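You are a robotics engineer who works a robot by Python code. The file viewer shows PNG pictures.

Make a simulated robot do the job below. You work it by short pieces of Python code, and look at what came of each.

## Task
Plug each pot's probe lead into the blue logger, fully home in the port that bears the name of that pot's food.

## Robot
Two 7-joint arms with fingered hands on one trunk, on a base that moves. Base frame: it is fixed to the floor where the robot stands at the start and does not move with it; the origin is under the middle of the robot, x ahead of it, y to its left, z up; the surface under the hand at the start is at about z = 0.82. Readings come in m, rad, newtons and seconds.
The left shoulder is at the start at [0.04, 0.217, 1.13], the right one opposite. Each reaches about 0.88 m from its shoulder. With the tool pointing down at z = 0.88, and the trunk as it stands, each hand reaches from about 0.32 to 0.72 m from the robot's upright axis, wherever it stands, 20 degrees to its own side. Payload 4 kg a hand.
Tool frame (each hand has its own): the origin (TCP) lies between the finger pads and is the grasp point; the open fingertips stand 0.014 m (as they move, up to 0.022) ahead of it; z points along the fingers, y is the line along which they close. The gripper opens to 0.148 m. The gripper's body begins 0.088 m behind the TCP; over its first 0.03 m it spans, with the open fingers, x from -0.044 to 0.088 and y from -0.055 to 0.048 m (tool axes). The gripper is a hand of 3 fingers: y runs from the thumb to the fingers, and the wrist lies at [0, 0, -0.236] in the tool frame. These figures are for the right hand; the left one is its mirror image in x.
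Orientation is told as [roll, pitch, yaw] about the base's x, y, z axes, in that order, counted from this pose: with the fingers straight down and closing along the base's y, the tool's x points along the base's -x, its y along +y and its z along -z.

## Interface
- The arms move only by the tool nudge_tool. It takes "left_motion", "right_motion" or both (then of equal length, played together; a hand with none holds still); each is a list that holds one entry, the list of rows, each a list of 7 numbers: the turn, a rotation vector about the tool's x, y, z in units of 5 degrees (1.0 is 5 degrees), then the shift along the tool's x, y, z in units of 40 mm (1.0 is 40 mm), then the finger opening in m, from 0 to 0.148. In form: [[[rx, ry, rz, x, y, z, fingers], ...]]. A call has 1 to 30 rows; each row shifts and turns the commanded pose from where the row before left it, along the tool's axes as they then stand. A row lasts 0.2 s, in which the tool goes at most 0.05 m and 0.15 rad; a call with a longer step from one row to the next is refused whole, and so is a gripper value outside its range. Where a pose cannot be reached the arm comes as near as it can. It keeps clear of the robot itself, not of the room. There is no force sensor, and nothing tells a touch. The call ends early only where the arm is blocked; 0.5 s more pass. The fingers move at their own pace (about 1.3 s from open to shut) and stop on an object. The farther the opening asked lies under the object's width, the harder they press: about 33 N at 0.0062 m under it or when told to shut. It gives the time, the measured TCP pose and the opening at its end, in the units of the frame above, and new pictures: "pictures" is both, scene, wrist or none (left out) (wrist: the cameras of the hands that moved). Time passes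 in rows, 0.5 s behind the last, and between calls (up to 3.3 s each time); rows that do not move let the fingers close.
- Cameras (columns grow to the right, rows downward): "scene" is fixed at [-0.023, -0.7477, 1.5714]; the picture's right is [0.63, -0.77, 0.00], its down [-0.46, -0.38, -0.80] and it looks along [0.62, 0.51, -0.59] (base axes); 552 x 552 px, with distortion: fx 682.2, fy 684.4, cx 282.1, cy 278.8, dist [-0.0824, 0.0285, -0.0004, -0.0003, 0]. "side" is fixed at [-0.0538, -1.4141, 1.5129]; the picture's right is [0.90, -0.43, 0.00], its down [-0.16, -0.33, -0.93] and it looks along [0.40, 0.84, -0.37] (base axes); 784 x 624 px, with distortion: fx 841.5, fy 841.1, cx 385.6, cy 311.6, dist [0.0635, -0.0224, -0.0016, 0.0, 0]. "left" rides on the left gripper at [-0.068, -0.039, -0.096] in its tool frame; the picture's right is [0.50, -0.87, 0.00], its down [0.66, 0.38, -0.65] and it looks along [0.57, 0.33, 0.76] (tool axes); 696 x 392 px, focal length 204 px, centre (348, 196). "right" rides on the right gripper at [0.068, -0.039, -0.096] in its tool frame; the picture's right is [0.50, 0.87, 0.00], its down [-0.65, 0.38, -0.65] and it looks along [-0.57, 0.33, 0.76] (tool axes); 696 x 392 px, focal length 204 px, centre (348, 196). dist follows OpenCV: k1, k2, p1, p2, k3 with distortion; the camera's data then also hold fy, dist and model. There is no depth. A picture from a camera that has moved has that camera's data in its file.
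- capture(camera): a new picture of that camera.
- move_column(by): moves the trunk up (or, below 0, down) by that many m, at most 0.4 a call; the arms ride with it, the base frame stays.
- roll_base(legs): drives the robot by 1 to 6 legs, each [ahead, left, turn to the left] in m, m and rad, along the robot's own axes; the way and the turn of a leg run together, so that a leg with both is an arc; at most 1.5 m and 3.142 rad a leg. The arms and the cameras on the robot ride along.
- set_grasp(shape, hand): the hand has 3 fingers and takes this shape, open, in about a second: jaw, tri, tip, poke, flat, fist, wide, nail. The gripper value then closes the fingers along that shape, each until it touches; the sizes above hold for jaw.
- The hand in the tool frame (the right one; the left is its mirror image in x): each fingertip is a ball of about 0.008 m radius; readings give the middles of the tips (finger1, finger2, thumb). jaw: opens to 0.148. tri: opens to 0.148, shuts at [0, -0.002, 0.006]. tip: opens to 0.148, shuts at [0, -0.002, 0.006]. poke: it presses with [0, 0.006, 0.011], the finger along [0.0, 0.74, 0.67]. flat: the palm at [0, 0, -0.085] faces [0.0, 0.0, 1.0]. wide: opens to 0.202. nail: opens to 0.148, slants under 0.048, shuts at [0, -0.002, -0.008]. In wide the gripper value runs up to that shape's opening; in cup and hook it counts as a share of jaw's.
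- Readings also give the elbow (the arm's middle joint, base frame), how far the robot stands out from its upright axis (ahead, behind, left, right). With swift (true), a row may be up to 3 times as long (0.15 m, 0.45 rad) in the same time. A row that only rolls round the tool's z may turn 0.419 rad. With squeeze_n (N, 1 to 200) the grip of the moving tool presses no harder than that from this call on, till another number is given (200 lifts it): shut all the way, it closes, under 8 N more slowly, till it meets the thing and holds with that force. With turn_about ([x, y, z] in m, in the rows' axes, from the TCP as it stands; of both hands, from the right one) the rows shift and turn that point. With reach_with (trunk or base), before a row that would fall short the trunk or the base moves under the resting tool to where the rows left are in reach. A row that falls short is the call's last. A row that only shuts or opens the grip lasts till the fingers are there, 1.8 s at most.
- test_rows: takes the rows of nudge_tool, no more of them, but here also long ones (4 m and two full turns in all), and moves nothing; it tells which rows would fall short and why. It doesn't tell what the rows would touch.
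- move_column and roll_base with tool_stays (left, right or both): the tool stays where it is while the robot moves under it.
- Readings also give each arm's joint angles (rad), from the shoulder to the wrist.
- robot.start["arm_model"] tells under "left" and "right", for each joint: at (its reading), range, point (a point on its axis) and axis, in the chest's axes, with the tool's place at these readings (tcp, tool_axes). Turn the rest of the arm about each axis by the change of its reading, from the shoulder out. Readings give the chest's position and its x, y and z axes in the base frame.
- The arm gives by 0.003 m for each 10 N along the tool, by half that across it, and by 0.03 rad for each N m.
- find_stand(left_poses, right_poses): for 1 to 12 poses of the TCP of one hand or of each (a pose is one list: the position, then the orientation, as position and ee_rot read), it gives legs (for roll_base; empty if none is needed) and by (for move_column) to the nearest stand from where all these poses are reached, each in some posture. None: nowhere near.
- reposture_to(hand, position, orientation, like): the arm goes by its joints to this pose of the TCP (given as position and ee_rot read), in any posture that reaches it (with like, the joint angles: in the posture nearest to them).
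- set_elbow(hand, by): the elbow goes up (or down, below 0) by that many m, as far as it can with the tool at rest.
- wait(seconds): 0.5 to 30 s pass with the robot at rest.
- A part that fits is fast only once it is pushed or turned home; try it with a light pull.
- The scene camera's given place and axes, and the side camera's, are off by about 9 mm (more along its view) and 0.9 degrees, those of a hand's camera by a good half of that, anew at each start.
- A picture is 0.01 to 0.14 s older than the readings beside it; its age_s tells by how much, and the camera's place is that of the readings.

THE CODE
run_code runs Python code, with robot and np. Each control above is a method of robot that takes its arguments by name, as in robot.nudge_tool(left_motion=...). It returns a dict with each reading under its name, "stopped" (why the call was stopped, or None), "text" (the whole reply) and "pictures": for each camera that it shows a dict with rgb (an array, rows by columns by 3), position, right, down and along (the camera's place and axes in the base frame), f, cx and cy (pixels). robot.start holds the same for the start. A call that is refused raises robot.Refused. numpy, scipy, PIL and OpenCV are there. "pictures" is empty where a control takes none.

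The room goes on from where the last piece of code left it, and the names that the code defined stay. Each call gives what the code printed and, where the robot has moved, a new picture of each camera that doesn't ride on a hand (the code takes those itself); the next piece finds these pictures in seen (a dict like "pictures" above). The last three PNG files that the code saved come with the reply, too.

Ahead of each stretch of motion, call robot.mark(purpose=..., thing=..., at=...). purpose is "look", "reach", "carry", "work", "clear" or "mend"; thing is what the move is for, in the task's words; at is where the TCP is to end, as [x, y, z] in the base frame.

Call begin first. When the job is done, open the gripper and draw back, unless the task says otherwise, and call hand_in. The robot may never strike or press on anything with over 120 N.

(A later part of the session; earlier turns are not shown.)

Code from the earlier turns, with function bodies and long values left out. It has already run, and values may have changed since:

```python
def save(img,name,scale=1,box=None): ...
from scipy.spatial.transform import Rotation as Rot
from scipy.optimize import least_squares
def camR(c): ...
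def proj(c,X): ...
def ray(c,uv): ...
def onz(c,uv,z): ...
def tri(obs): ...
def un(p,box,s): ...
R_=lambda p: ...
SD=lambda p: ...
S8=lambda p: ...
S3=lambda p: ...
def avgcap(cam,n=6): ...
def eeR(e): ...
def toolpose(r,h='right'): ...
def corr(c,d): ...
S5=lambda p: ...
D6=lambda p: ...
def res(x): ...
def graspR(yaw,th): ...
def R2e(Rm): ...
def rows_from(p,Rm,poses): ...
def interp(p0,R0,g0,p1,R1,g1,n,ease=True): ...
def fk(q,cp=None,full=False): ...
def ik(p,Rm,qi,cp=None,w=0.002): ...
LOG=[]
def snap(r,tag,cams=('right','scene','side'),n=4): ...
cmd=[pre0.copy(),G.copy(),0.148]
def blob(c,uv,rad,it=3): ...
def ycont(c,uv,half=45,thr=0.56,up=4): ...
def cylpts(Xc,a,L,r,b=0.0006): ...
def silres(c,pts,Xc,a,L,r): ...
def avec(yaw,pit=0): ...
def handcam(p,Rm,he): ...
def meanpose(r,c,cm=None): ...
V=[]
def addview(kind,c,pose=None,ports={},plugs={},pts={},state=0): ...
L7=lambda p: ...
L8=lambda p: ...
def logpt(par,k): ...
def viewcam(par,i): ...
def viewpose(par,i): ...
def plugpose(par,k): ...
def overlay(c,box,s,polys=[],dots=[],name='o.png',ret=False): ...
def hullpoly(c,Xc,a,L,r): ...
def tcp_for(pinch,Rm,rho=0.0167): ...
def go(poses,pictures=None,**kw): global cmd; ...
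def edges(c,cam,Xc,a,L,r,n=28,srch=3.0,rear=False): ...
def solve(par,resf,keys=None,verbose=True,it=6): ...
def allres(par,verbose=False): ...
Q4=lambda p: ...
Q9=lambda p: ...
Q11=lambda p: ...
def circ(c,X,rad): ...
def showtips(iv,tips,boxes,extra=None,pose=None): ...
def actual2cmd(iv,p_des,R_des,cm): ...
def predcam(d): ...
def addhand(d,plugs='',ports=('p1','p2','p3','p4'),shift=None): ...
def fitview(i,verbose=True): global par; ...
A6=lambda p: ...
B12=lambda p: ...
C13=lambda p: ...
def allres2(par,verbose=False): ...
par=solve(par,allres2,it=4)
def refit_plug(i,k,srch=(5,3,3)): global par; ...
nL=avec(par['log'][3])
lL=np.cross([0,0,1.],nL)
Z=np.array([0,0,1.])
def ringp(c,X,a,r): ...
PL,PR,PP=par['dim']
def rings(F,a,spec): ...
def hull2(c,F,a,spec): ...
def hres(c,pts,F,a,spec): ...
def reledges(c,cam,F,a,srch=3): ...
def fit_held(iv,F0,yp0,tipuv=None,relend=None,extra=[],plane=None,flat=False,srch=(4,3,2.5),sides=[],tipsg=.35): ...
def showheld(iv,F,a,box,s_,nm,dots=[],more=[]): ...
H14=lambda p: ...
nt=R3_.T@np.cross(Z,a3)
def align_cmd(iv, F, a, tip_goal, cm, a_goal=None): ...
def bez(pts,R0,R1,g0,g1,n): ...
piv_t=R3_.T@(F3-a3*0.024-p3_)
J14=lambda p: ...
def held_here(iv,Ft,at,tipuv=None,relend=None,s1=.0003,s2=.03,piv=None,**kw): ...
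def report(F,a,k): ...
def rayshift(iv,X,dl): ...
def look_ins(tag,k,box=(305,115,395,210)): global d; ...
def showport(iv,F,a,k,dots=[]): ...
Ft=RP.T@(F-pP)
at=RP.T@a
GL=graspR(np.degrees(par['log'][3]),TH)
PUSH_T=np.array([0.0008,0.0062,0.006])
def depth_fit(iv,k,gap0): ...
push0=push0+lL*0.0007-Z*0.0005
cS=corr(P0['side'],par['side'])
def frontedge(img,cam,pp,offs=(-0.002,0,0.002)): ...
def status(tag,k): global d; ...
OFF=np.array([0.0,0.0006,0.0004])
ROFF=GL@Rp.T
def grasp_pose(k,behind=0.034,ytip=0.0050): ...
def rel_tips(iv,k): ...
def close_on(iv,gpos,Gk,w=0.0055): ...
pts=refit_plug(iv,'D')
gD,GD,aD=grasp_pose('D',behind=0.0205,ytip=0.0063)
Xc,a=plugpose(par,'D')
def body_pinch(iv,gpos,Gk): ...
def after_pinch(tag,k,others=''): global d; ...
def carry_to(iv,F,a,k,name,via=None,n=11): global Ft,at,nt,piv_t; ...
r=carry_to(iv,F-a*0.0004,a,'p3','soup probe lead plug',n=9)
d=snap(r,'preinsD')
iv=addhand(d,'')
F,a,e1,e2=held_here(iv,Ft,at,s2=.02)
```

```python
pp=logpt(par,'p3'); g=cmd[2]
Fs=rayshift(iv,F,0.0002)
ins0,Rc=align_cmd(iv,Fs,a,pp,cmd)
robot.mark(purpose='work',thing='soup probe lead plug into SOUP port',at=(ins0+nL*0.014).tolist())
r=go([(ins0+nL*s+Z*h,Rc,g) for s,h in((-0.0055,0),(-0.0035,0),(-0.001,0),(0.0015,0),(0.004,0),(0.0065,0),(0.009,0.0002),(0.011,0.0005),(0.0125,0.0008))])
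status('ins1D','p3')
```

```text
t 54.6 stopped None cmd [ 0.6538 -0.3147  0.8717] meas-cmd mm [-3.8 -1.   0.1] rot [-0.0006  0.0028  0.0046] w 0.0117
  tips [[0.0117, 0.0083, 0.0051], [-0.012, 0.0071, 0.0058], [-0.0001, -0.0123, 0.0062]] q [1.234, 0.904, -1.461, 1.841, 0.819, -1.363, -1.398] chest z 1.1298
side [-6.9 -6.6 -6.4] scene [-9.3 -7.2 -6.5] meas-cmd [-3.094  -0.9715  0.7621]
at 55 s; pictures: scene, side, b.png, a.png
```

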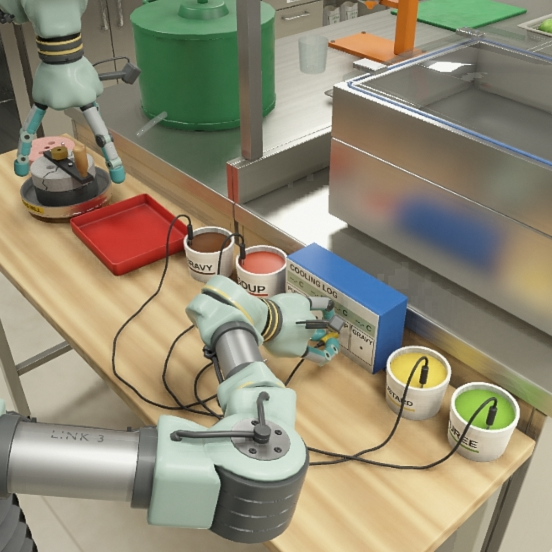

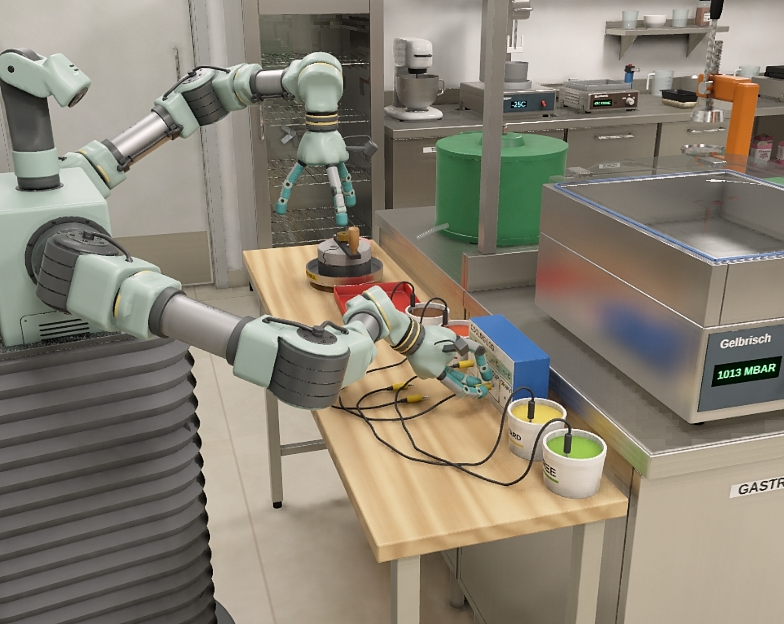

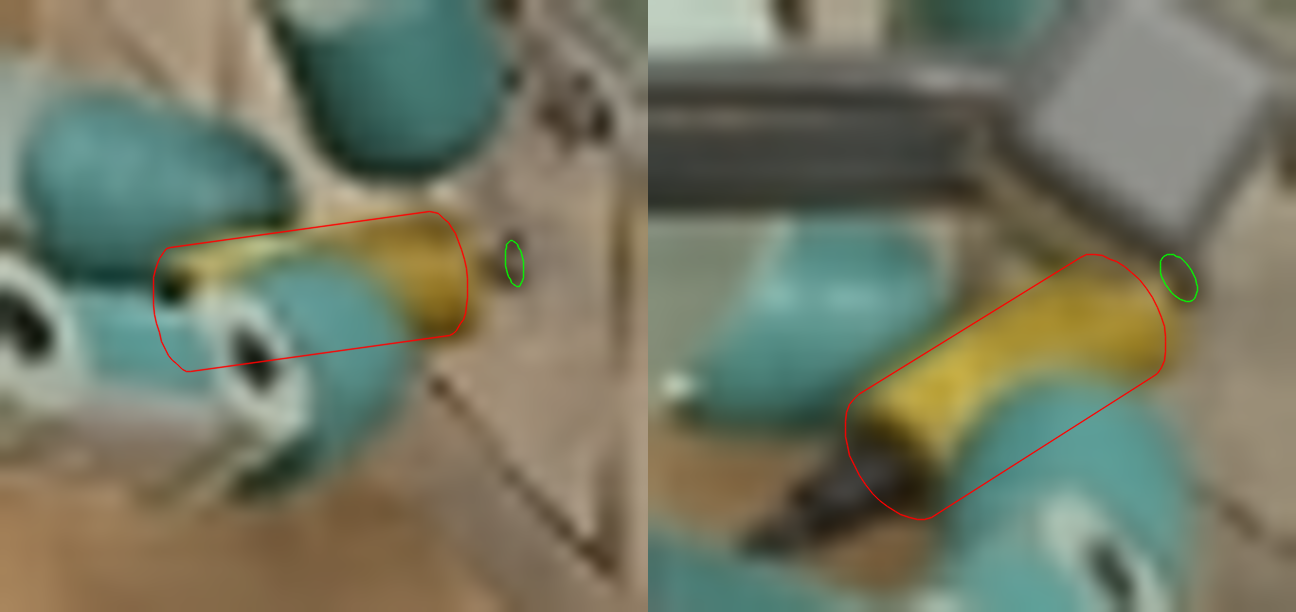

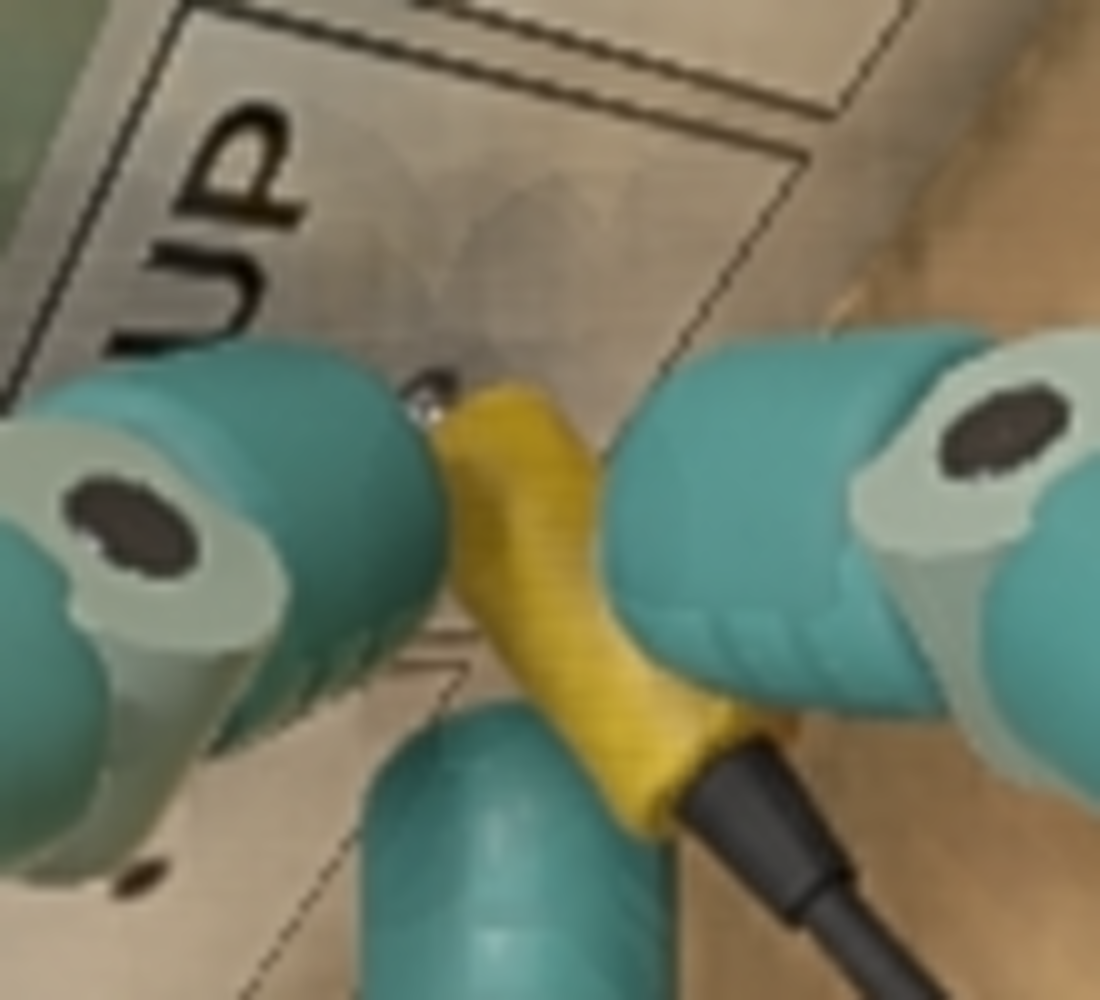

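```python
def slide_back(k,gap,off):
    global push0,Rp_
    pp=logpt(par,k); Rp_=ROFF.T@GL
    push0=pp-nL*(0.0355+gap)+Z*0.0001-GL@PUSH_T-off
    c0,R0,g=cmd[0].copy(),cmd[1].copy(),cmd[2]
    rv=Rot.from_matrix(R0.T@Rp_).as_rotvec(); Rt=lambda t:R0@Rot.from_rotvec(rv*t).as_matrix()
    c1=c0-nL*0.003
    return go([(c1,R0,g),(c1-nL*0.002,R0,0.021),(c1*0.55+push0*0.45,Rt(.4),0.021),(c1*0.2+push0*0.8,Rt(.8),0.021),(push0,Rp_,0.021),(push0,Rp_,0.016),(push0,Rp_,0.008),(push0,Rp_,0.008)])
off3=np.c_[nL,lL,Z]@np.array([0,0.0003,0.0004])
r=slide_back('p3',0.0066,off3)
t=np.array(r['right_fingertips'])
if t[2,1]<-0.0095: r=go([(push0+nL*0.001,Rp_,0.0048),(push0+nL*0.0015,Rp_,0.0048)])
iv=look_ins('sleeveD','p3'); p,Rm=viewpose(par,iv); T=p+np.array(r['right_fingertips'])@Rm.T; print('tips rel port',(T-pp)@np.c_[nL,lL,Z]*1e3)
print(frontedge(d['side']['rgb'],cS,pp)); showport(iv,pp-nL*0.0066,nL,'p3')
```

```text
t 57.3 stopped None cmd [ 0.6362 -0.3116  0.8674] meas-cmd mm [ 0.5 -1.3 -0.2] rot [-0.0024  0.0039 -0.0015] w 0.0151
  tips [[0.0085, 0.0024, 0.0023], [-0.0064, 0.0032, 0.0024], [-0.0001, -0.0055, 0.0001]] q [1.194, 0.932, -1.461, 1.916, 0.733, -1.381, -1.34] chest z 1.1298
rms 0.2895773025975787 8
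v62 [-0.0001  0.0008 -0.0002  0.0001  0.      0.0001] +- [0.0008 0.0001 0.0007 0.002  0.002  0.002 ]
{'p4': array([362.9577,  61.8409])} pose-cmd [-0.1208  0.3296  0.6396]
tips rel port [[-43.0971  -7.6859   5.611 ]
 [-43.4445   7.2116   4.8335]
 [-40.3329   0.9424  13.3002]]
[-6.4 -6.6 -6.5]
at 57 s; pictures: scene, side, a.png, c.png, b.png
```

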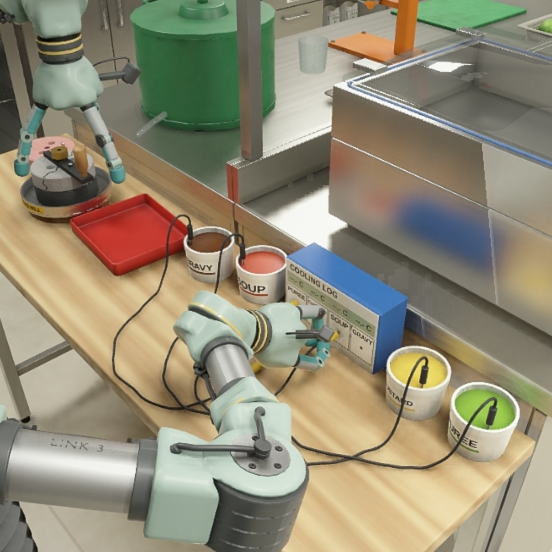

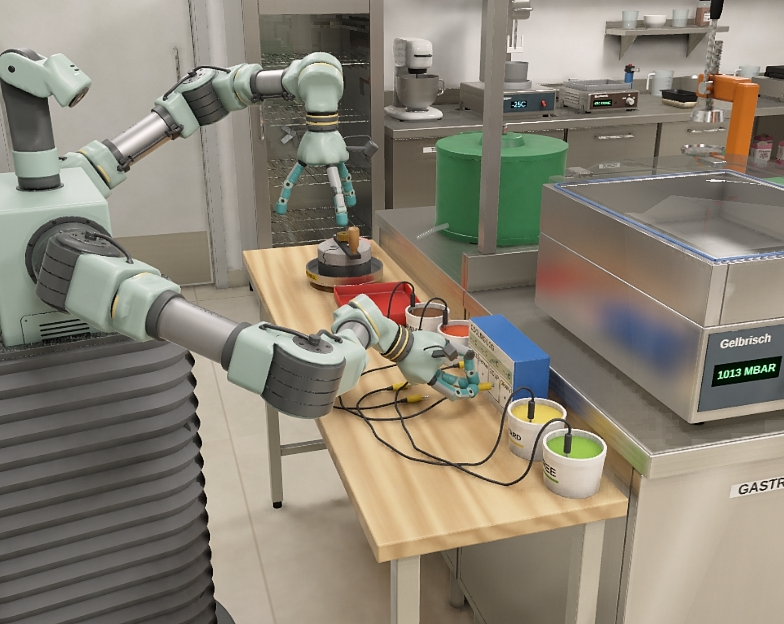

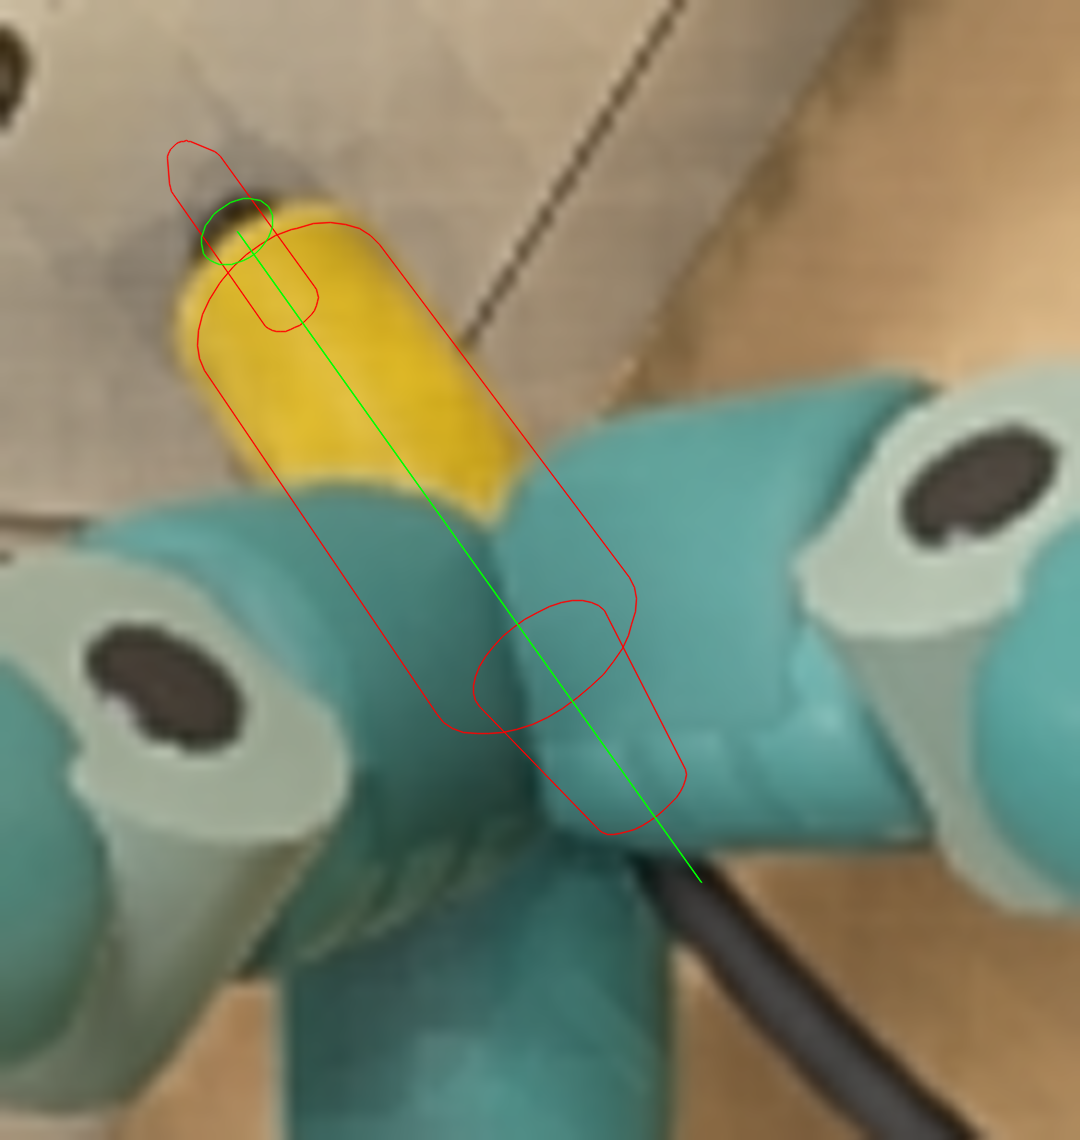

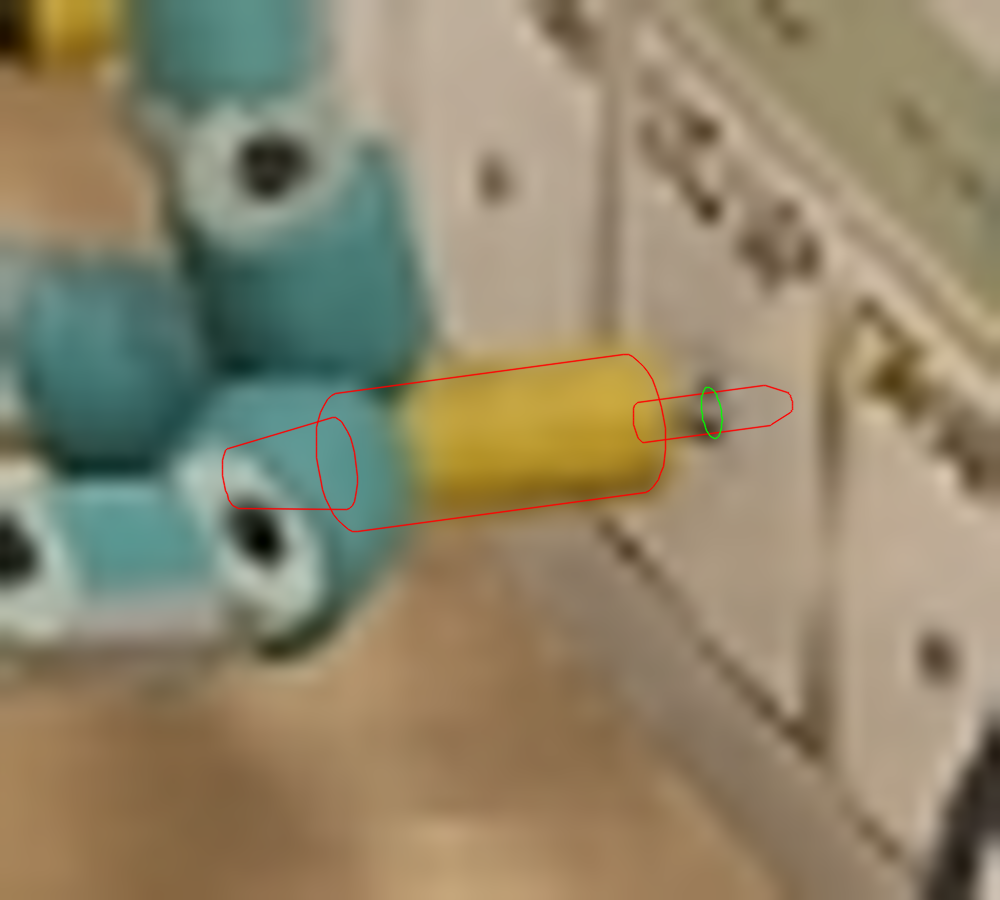

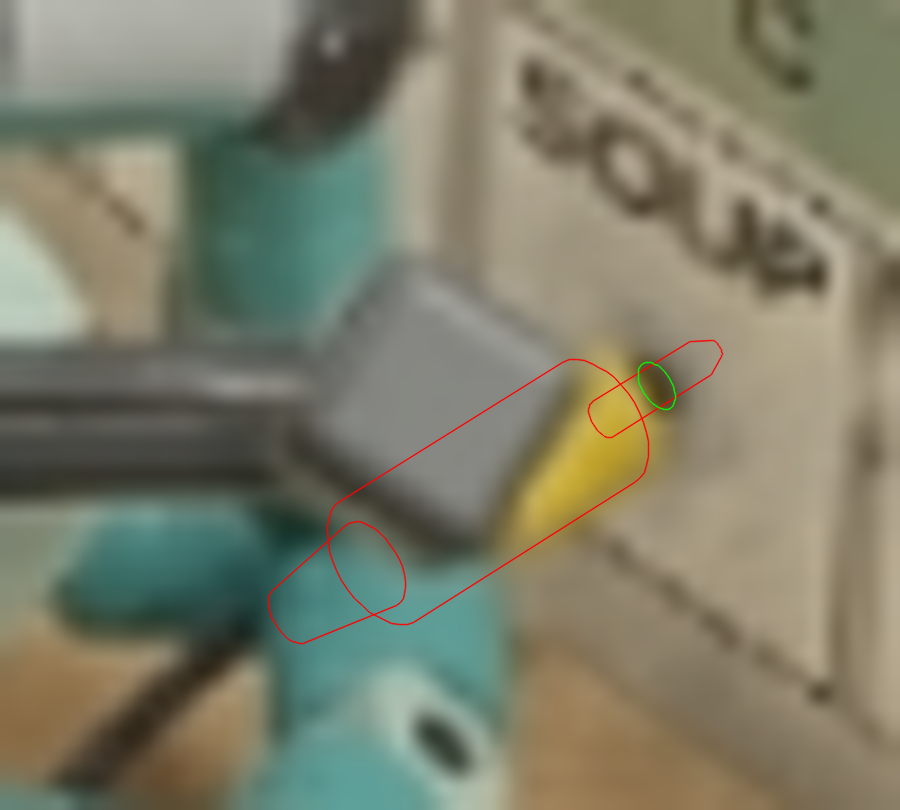

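```python
r=go([(push0,Rp_,0.0048)]*4,squeeze_n=6)
iv=look_ins('sleeveD2','p3'); p,Rm=viewpose(par,iv); T=p+np.array(r['right_fingertips'])@Rm.T; print('tips rel port',(T-pp)@np.c_[nL,lL,Z]*1e3)
print(frontedge(d['side']['rgb'],cS,pp)); showport(iv,pp-nL*0.0066,nL,'p3')
```

```text
t 58.8 stopped None cmd [ 0.6362 -0.3116  0.8674] meas-cmd mm [ 0.4 -1.1  0.1] rot [-0.0024  0.0039 -0.0015] w 0.0089
  tips [[0.0077, 0.0041, 0.0038], [-0.0077, 0.0044, 0.0029], [-0.0004, -0.0075, 0.0038]] q [1.194, 0.932, -1.461, 1.916, 0.735, -1.381, -1.342] chest z 1.1298
rms 0.31522982953409934 8
v65 [-0.0002  0.0008 -0.0002  0.0001  0.      0.0001] +- [0.0008 0.0001 0.0007 0.002  0.002  0.002 ]
{'p4': array([363.1636,  61.5361])} pose-cmd [-0.2742  0.4795  0.82  ]
tips rel port [[-43.001   -6.7461   3.5339]
 [-43.88     8.6566   3.7393]
 [-36.3073   1.3825  12.9833]]
[-7.1 -7.  -6.8]
at 59 s; pictures: scene, side, a.png, c.png, b.png
```

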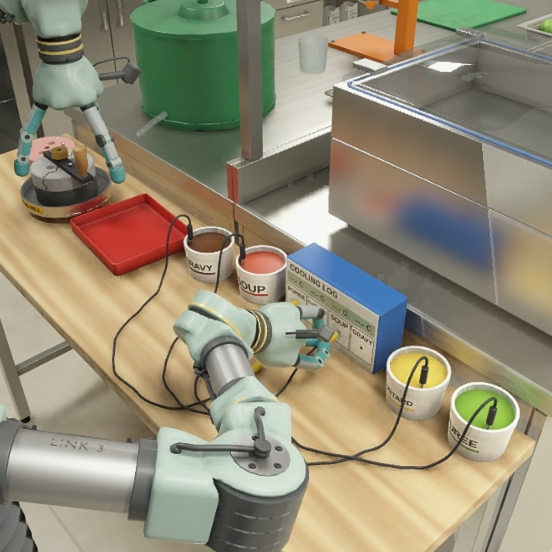

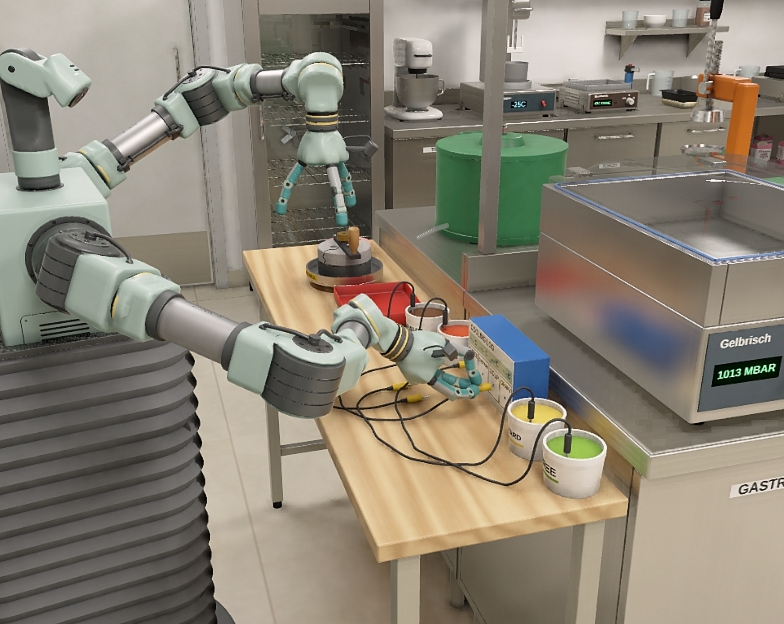

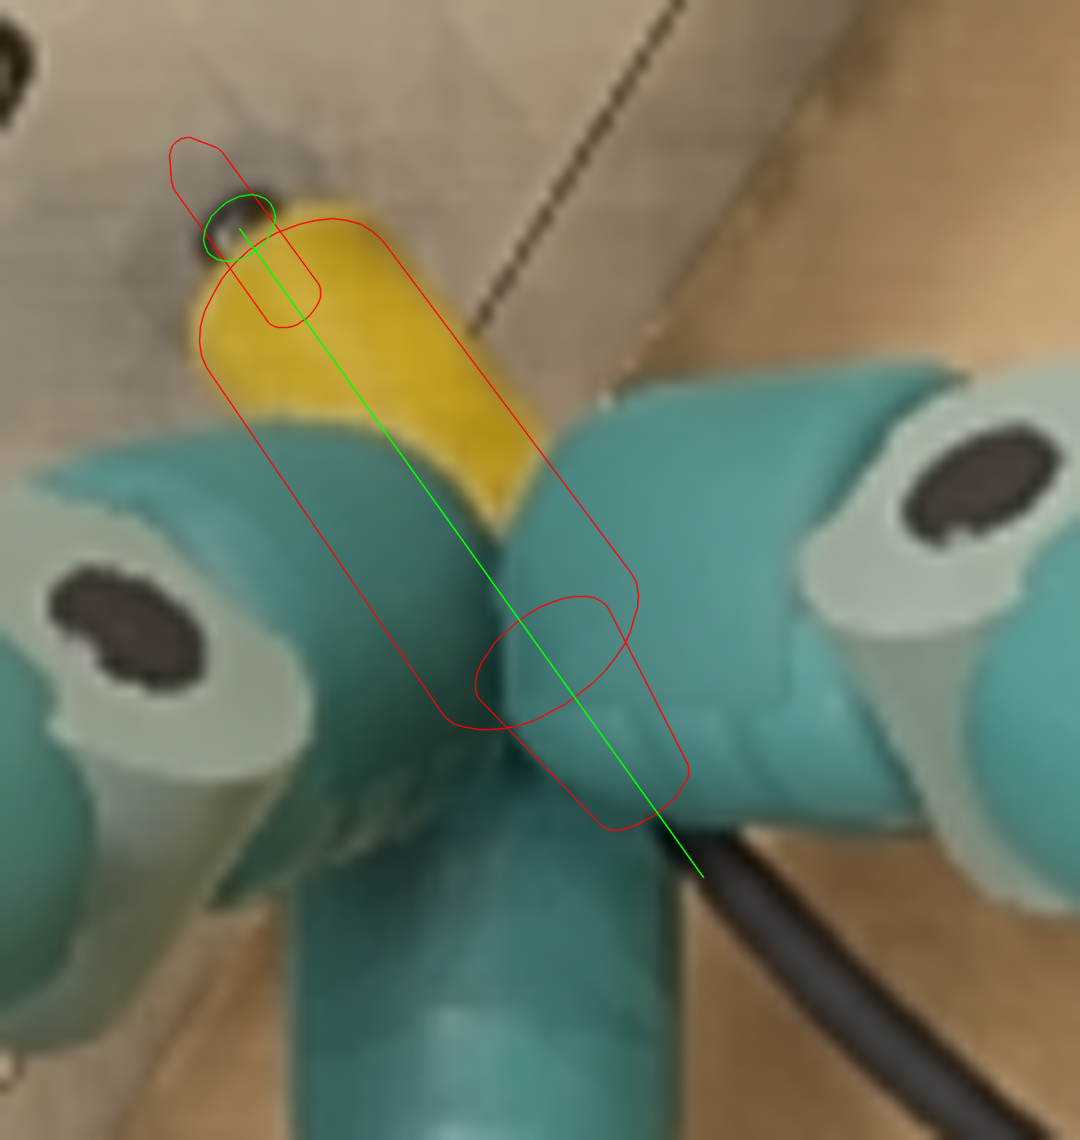

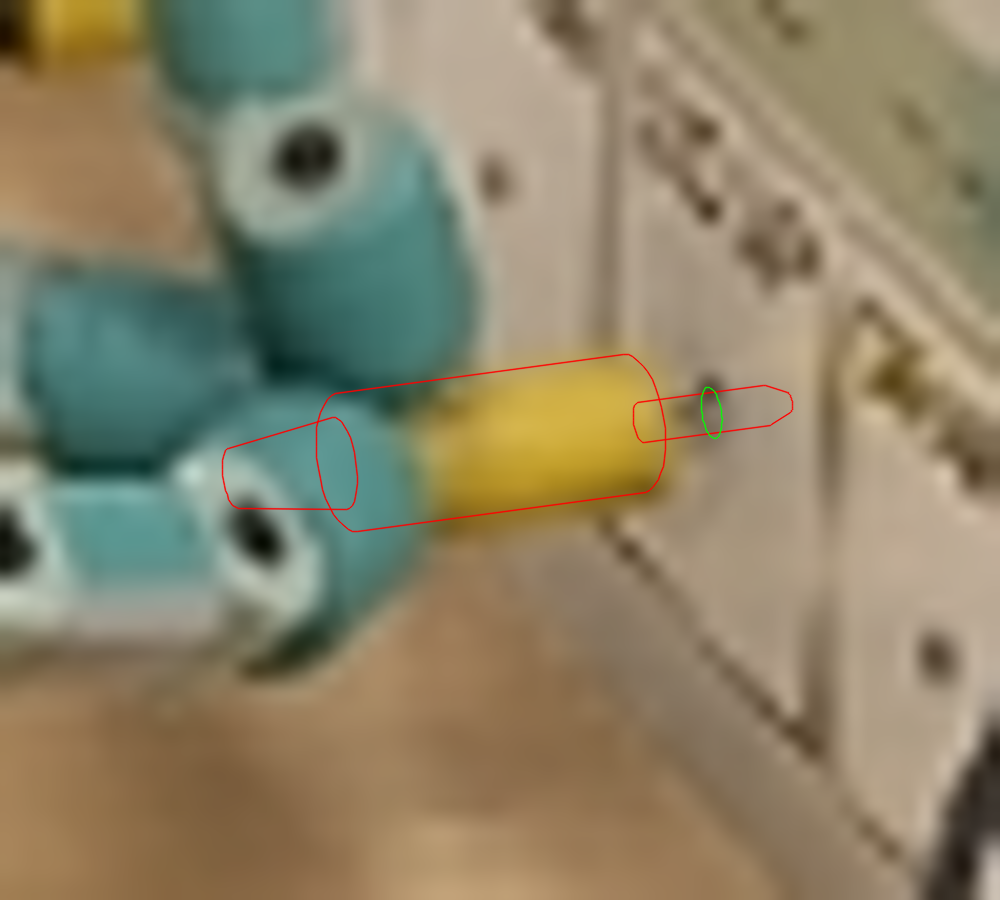

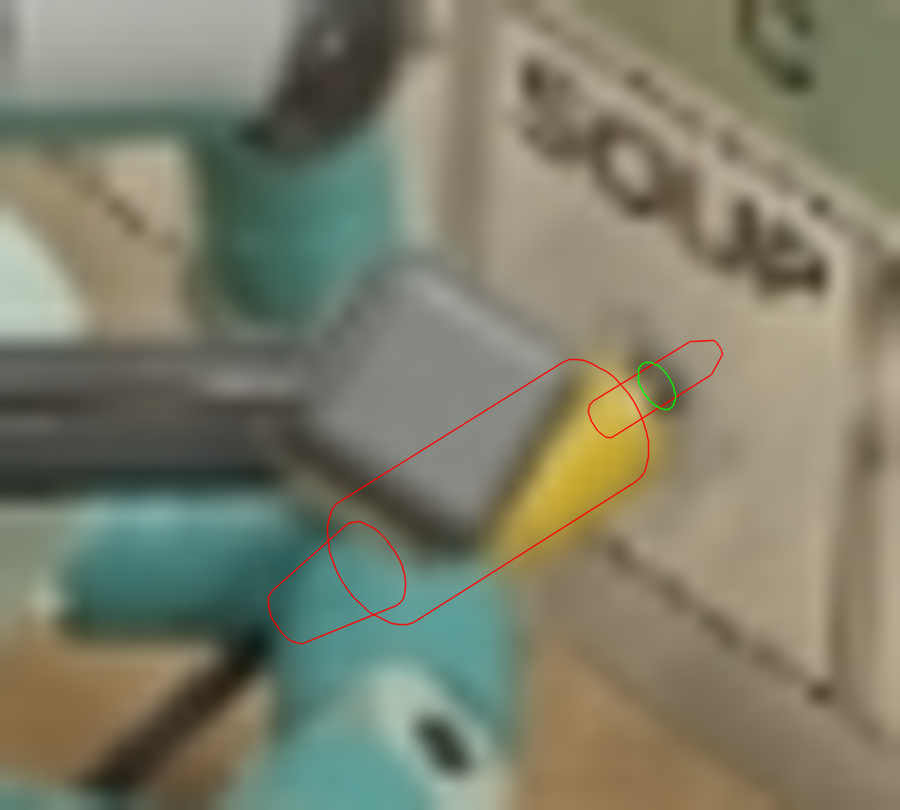

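```python
gp_=0.0048
r=go([(push0+nL*s+Z*h,Rp_,gp_) for s,h in((0.002,0.0004),(0.005,0.0008),(0.008,0.0012),(0.011,0.0016),(0.0135,0.002),(0.015,0.0025),(0.015,0.003))])
status('push1D','p3')
```

```text
t 60.3 stopped None cmd [ 0.651  -0.314   0.8704] meas-cmd mm [-8.4  1.2 -1.5] rot [0.0004 0.0085 0.0035] w 0.0091
  tips [[0.0096, 0.007, 0.0046], [-0.009, 0.0065, 0.0052], [0.0002, -0.0063, 0.0029]] q [1.204, 0.922, -1.461, 1.878, 0.747, -1.347, -1.375] chest z 1.1298
side [-6.6 -6.6 -6.4] scene [-4.4 -4.9 -5.5] meas-cmd [-9.2486  0.3068 -0.4285]
at 60 s; pictures: scene, side, b.png, a.png
```

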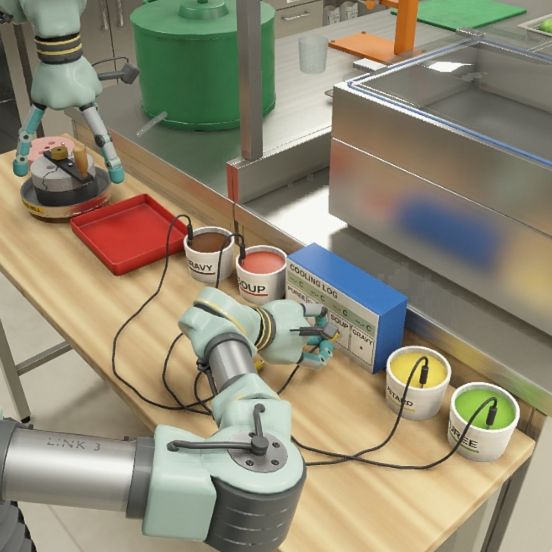

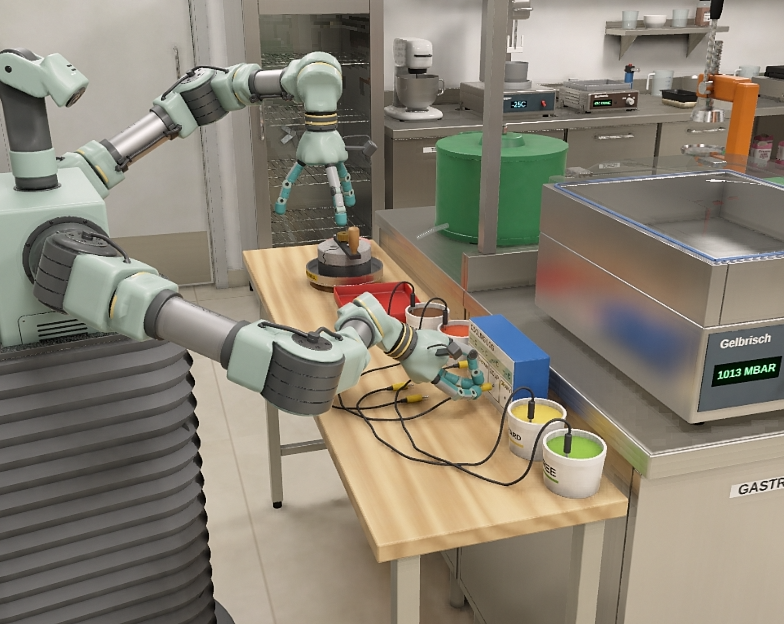

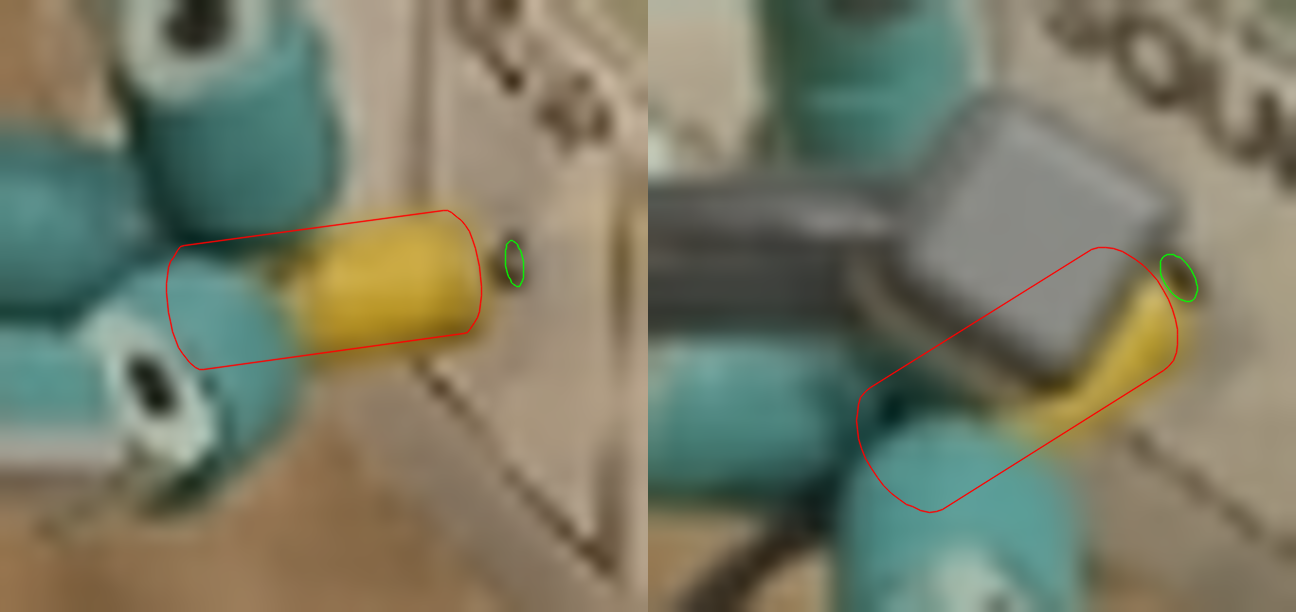

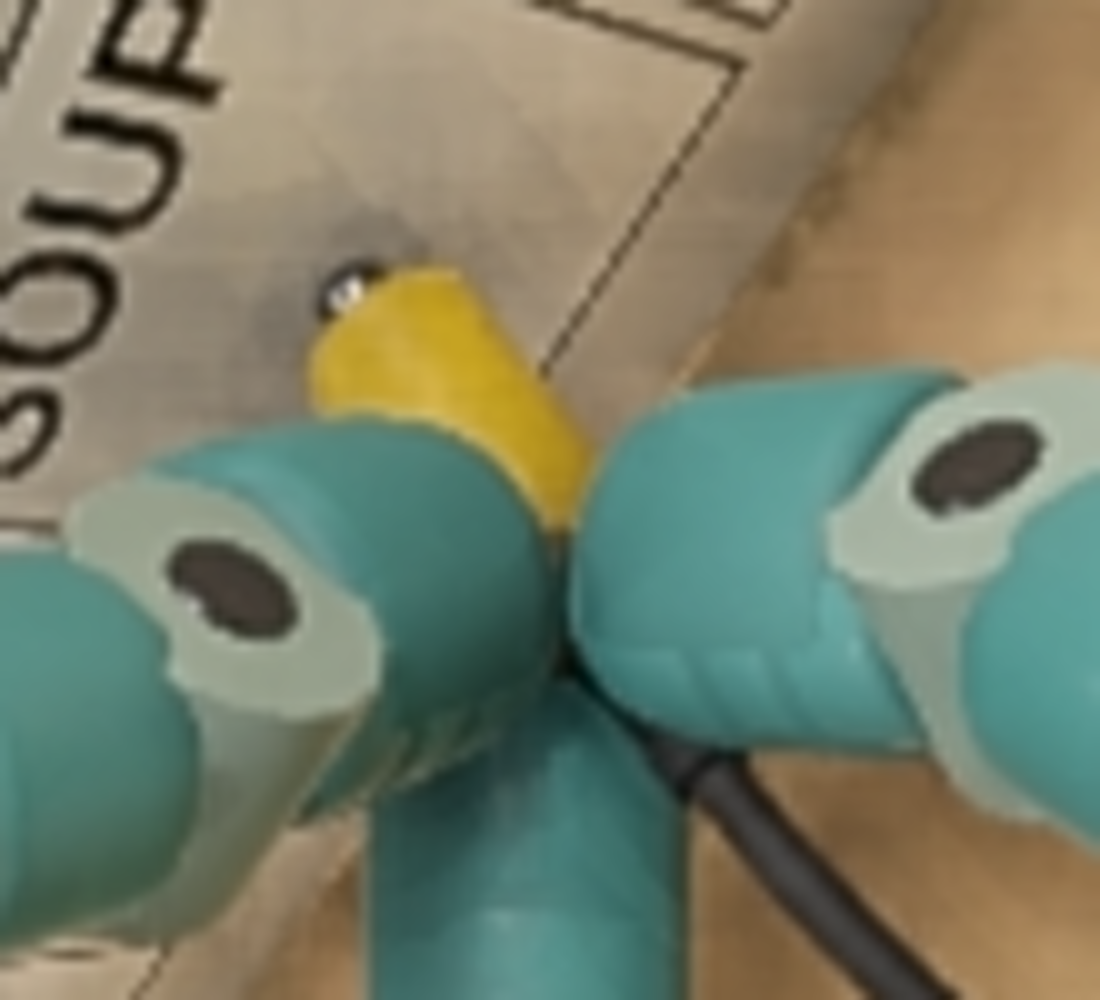

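```python
def tilt(d,k,gap,show=True):
    dd=dict(d); dd['cmd']=None
    iv=addhand(dd,'',ports=[q for q in('p1','p2','p3','p4') if q!=k]); c=viewcam(par,iv); pp=logpt(par,k)
    F=pp-nL*gap; es=edges(d['side'],cS,F-nL*PL/2,nL,PL,PR,n=40,srch=2.5); eh=edges(d['right'],c,F-nL*PL/2,nL,PL,PR,n=60,srch=4)
    def pose(x):
        a=nL+lL*x[1]+Z*x[2]; a/=np.linalg.norm(a); return pp+nL*0.003-a*(x[0]+0.003),a
    def f(x):
        F,a=pose(x); return np.r_[silres(cS,es,F-a*PL/2,a,PL,PR)/.25,silres(c,eh-x[3:5],F-a*PL/2,a,PL,PR)/.3,x[3:5]/.4,x[1:3]/.1]
    s=least_squares(f,[gap,0,0,0,0],loss='soft_l1',x_scale=[1e-3,.02,.02,1,1]); x=s.x
    print('gap',round(x[0]*1e3,2),'rear left deg',round(-np.degrees(x[1]),2),'rear up deg',round(-np.degrees(x[2]),2),x[3:],len(es),len(eh),np.degrees(np.sqrt(np.diag(np.linalg.inv(s.jac.T@s.jac)))[1:3]))
    p,Rm=viewpose(par,iv); T=p+np.array(d['r']['right_fingertips'])@Rm.T; print('tips',np.round((T-pp)@np.c_[nL,lL,Z]*1e3,1).tolist(),'pose-cmd',(p-d['cmd'][0])@np.c_[nL,lL,Z]*1e3)
    return iv,pose(x)
import io,contextlib
Ld={x['tag']:x for x in LOG}
for t,k,gap in(('backC','p1',.0066),('push1C','p1',.0062),('reseatC','p1',.006),('push2C','p1',.0062),('sweep1C','p1',0),('ins1D','p3',.0066),('sleeveD','p3',.0066),('sleeveD2','p3',.0066),('push1D','p3',.0066)):
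    b=io.StringIO()
    with contextlib.redirect_stdout(b): iv,(F,a)=tilt(Ld[t],k,gap)
    print(t,*b.getvalue().splitlines()[-2:],sep='\n   ')
showport(iv,F,a,'p3')
```

```text
backC
   gap 6.47 rear left deg -0.86 rear up deg 0.52 [-0.2783 -0.2615] 22 30 [0.5352 0.5302]
   tips [[-44.3, -14.3, -2.3], [-42.1, 17.4, -1.8], [-27.0, 1.1, 21.3]] pose-cmd [-0.475   0.6757  0.3751]
push1C
   gap 5.58 rear left deg -0.88 rear up deg -1.52 [-0.1037 -0.301 ] 14 17 [0.998  1.1163]
   tips [[-38.3, -7.7, 1.0], [-35.2, 13.0, 1.0], [-24.6, 0.9, 17.2]] pose-cmd [-6.1774  0.5848  2.1995]
reseatC
   gap 5.8 rear left deg -2.78 rear up deg -0.11 [-0.5924 -0.0422] 16 16 [0.9934 0.9476]
   tips [[-39.8, -9.5, 3.1], [-40.1, 9.5, 0.3], [-31.2, 0.4, 14.8]] pose-cmd [-1.4381  0.6849  1.3201]
push2C
   gap 5.58 rear left deg -1.05 rear up deg -1.45 [-0.226  -0.1891] 14 14 [1.0708 1.1784]
   tips [[-37.0, -9.1, -0.6], [-36.5, 10.8, 0.3], [-26.3, 1.9, 14.6]] pose-cmd [-12.1659   1.4342   1.8017]
sweep1C
   gap 0.51 rear left deg -0.64 rear up deg 4.35 [-0.6691  0.2215] 15 15 [1.5253 1.3416]
   tips [[-32.1, -9.8, 5.1], [-32.7, 10.9, 5.6], [-24.9, 1.0, 16.5]] pose-cmd [-9.7417  0.5728  0.1964]
ins1D
   gap 6.65 rear left deg -2.18 rear up deg 1.37 [-0.4687  0.0786] 6 11 [1.8747 2.1771]
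   tips [[-30.0, -11.5, 3.7], [-28.3, 12.2, 4.2], [-16.4, 0.2, 19.3]] pose-cmd [-3.1557 -0.0058  0.8263]
sleeveD
   gap 6.56 rear left deg -1.42 rear up deg 2.95 [-0.6905 -0.0894] 22 23 [0.7181 0.5744]
   tips [[-43.3, -7.7, 5.8], [-43.6, 7.2, 5.0], [-40.5, 0.9, 13.5]] pose-cmd [-0.2956  0.3096  0.8063]
sleeveD2
   gap 6.68 rear left deg -1.82 rear up deg -0.21 [-0.7144 -0.1071] 19 20 [0.7679 0.7152]
   tips [[-43.3, -6.8, 3.8], [-44.1, 8.6, 4.0], [-36.6, 1.4, 13.2]] pose-cmd [-0.5282  0.4514  1.0601]
push1D
   gap 5.95 rear left deg -0.76 rear up deg -0.53 [-0.6523 -0.5058] 16 16 [1.0723 0.952 ]
   tips [[-38.4, -8.5, 2.1], [-37.7, 10.1, 2.1], [-32.1, 0.9, 13.9]] pose-cmd [-9.6354  0.5901 -0.7871]
at 60 s; pictures: a.png, c.png, b.png
```

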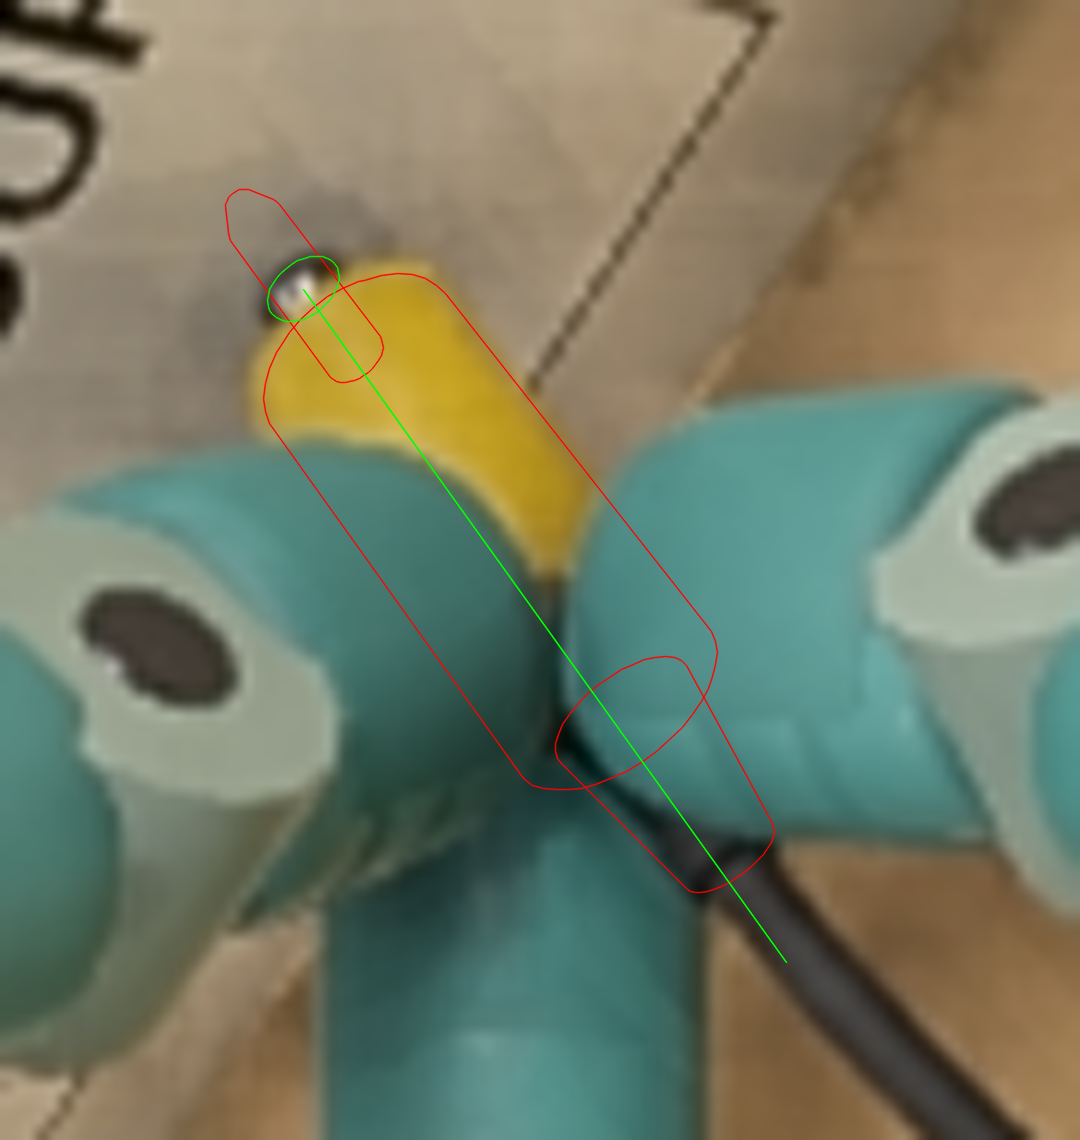

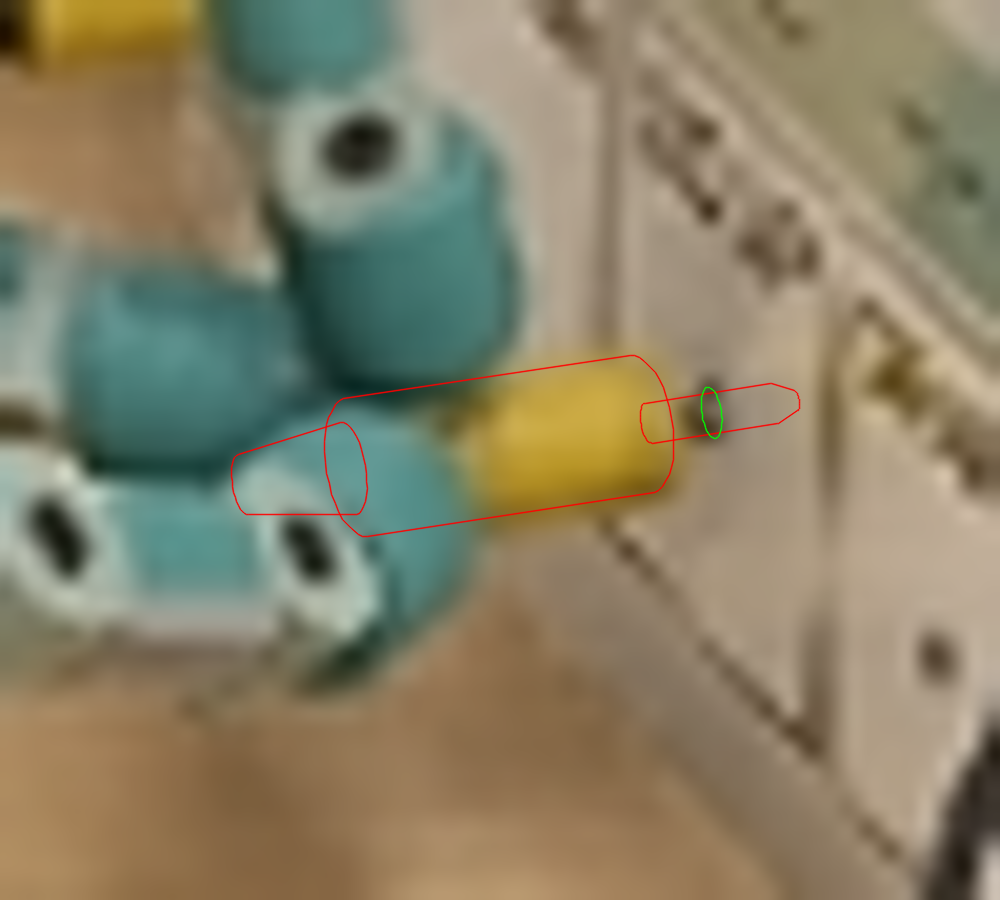

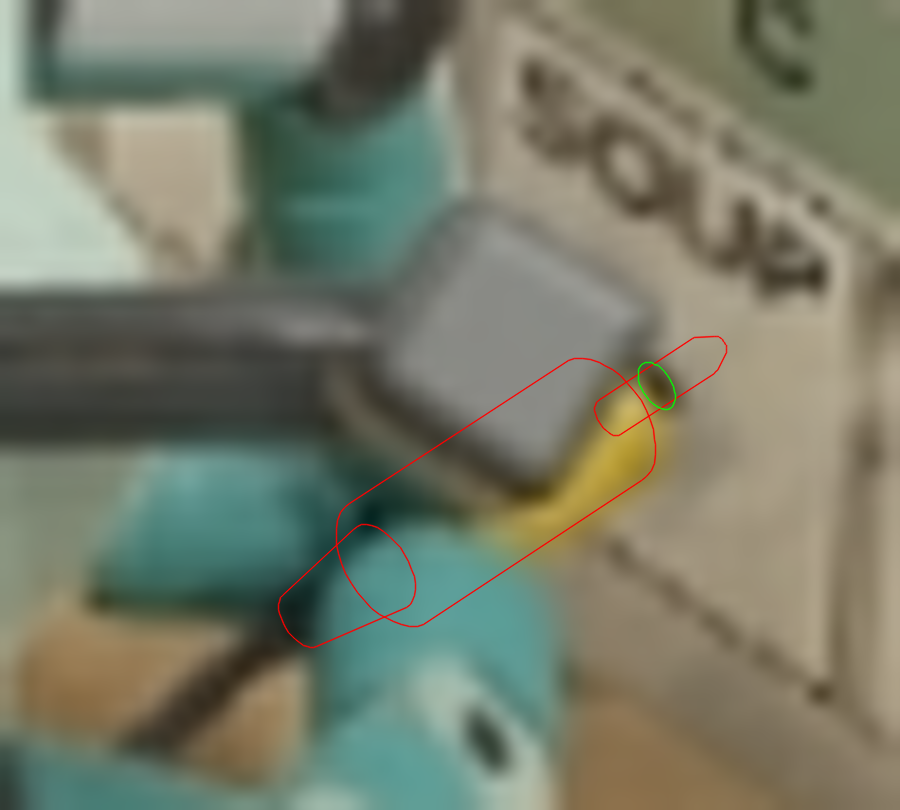

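```python
r=go([(push0+nL*s+Z*h,Rp_,gp_) for s,h in((0.0155,0.0038),(0.0155,0.0046),(0.0155,0.0054),(0.0155,0.006))])
status('push2D','p3')
```

```text
t 61.4 stopped None cmd [ 0.6515 -0.3141  0.8734] meas-cmd mm [-5.6  1.2 -2. ] rot [0.0012 0.0074 0.0015] w 0.0089
  tips [[0.0096, 0.007, 0.0046], [-0.009, 0.0065, 0.0052], [0.0002, -0.0063, 0.0029]] q [1.21, 0.918, -1.459, 1.869, 0.75, -1.346, -1.381] chest z 1.13
side [ 0.1 -0.1 -0.3] scene [nan 2.6 0.7] meas-cmd [-6.0053  0.264  -1.8027]
at 61 s; pictures: scene, side, b.png, a.png
```

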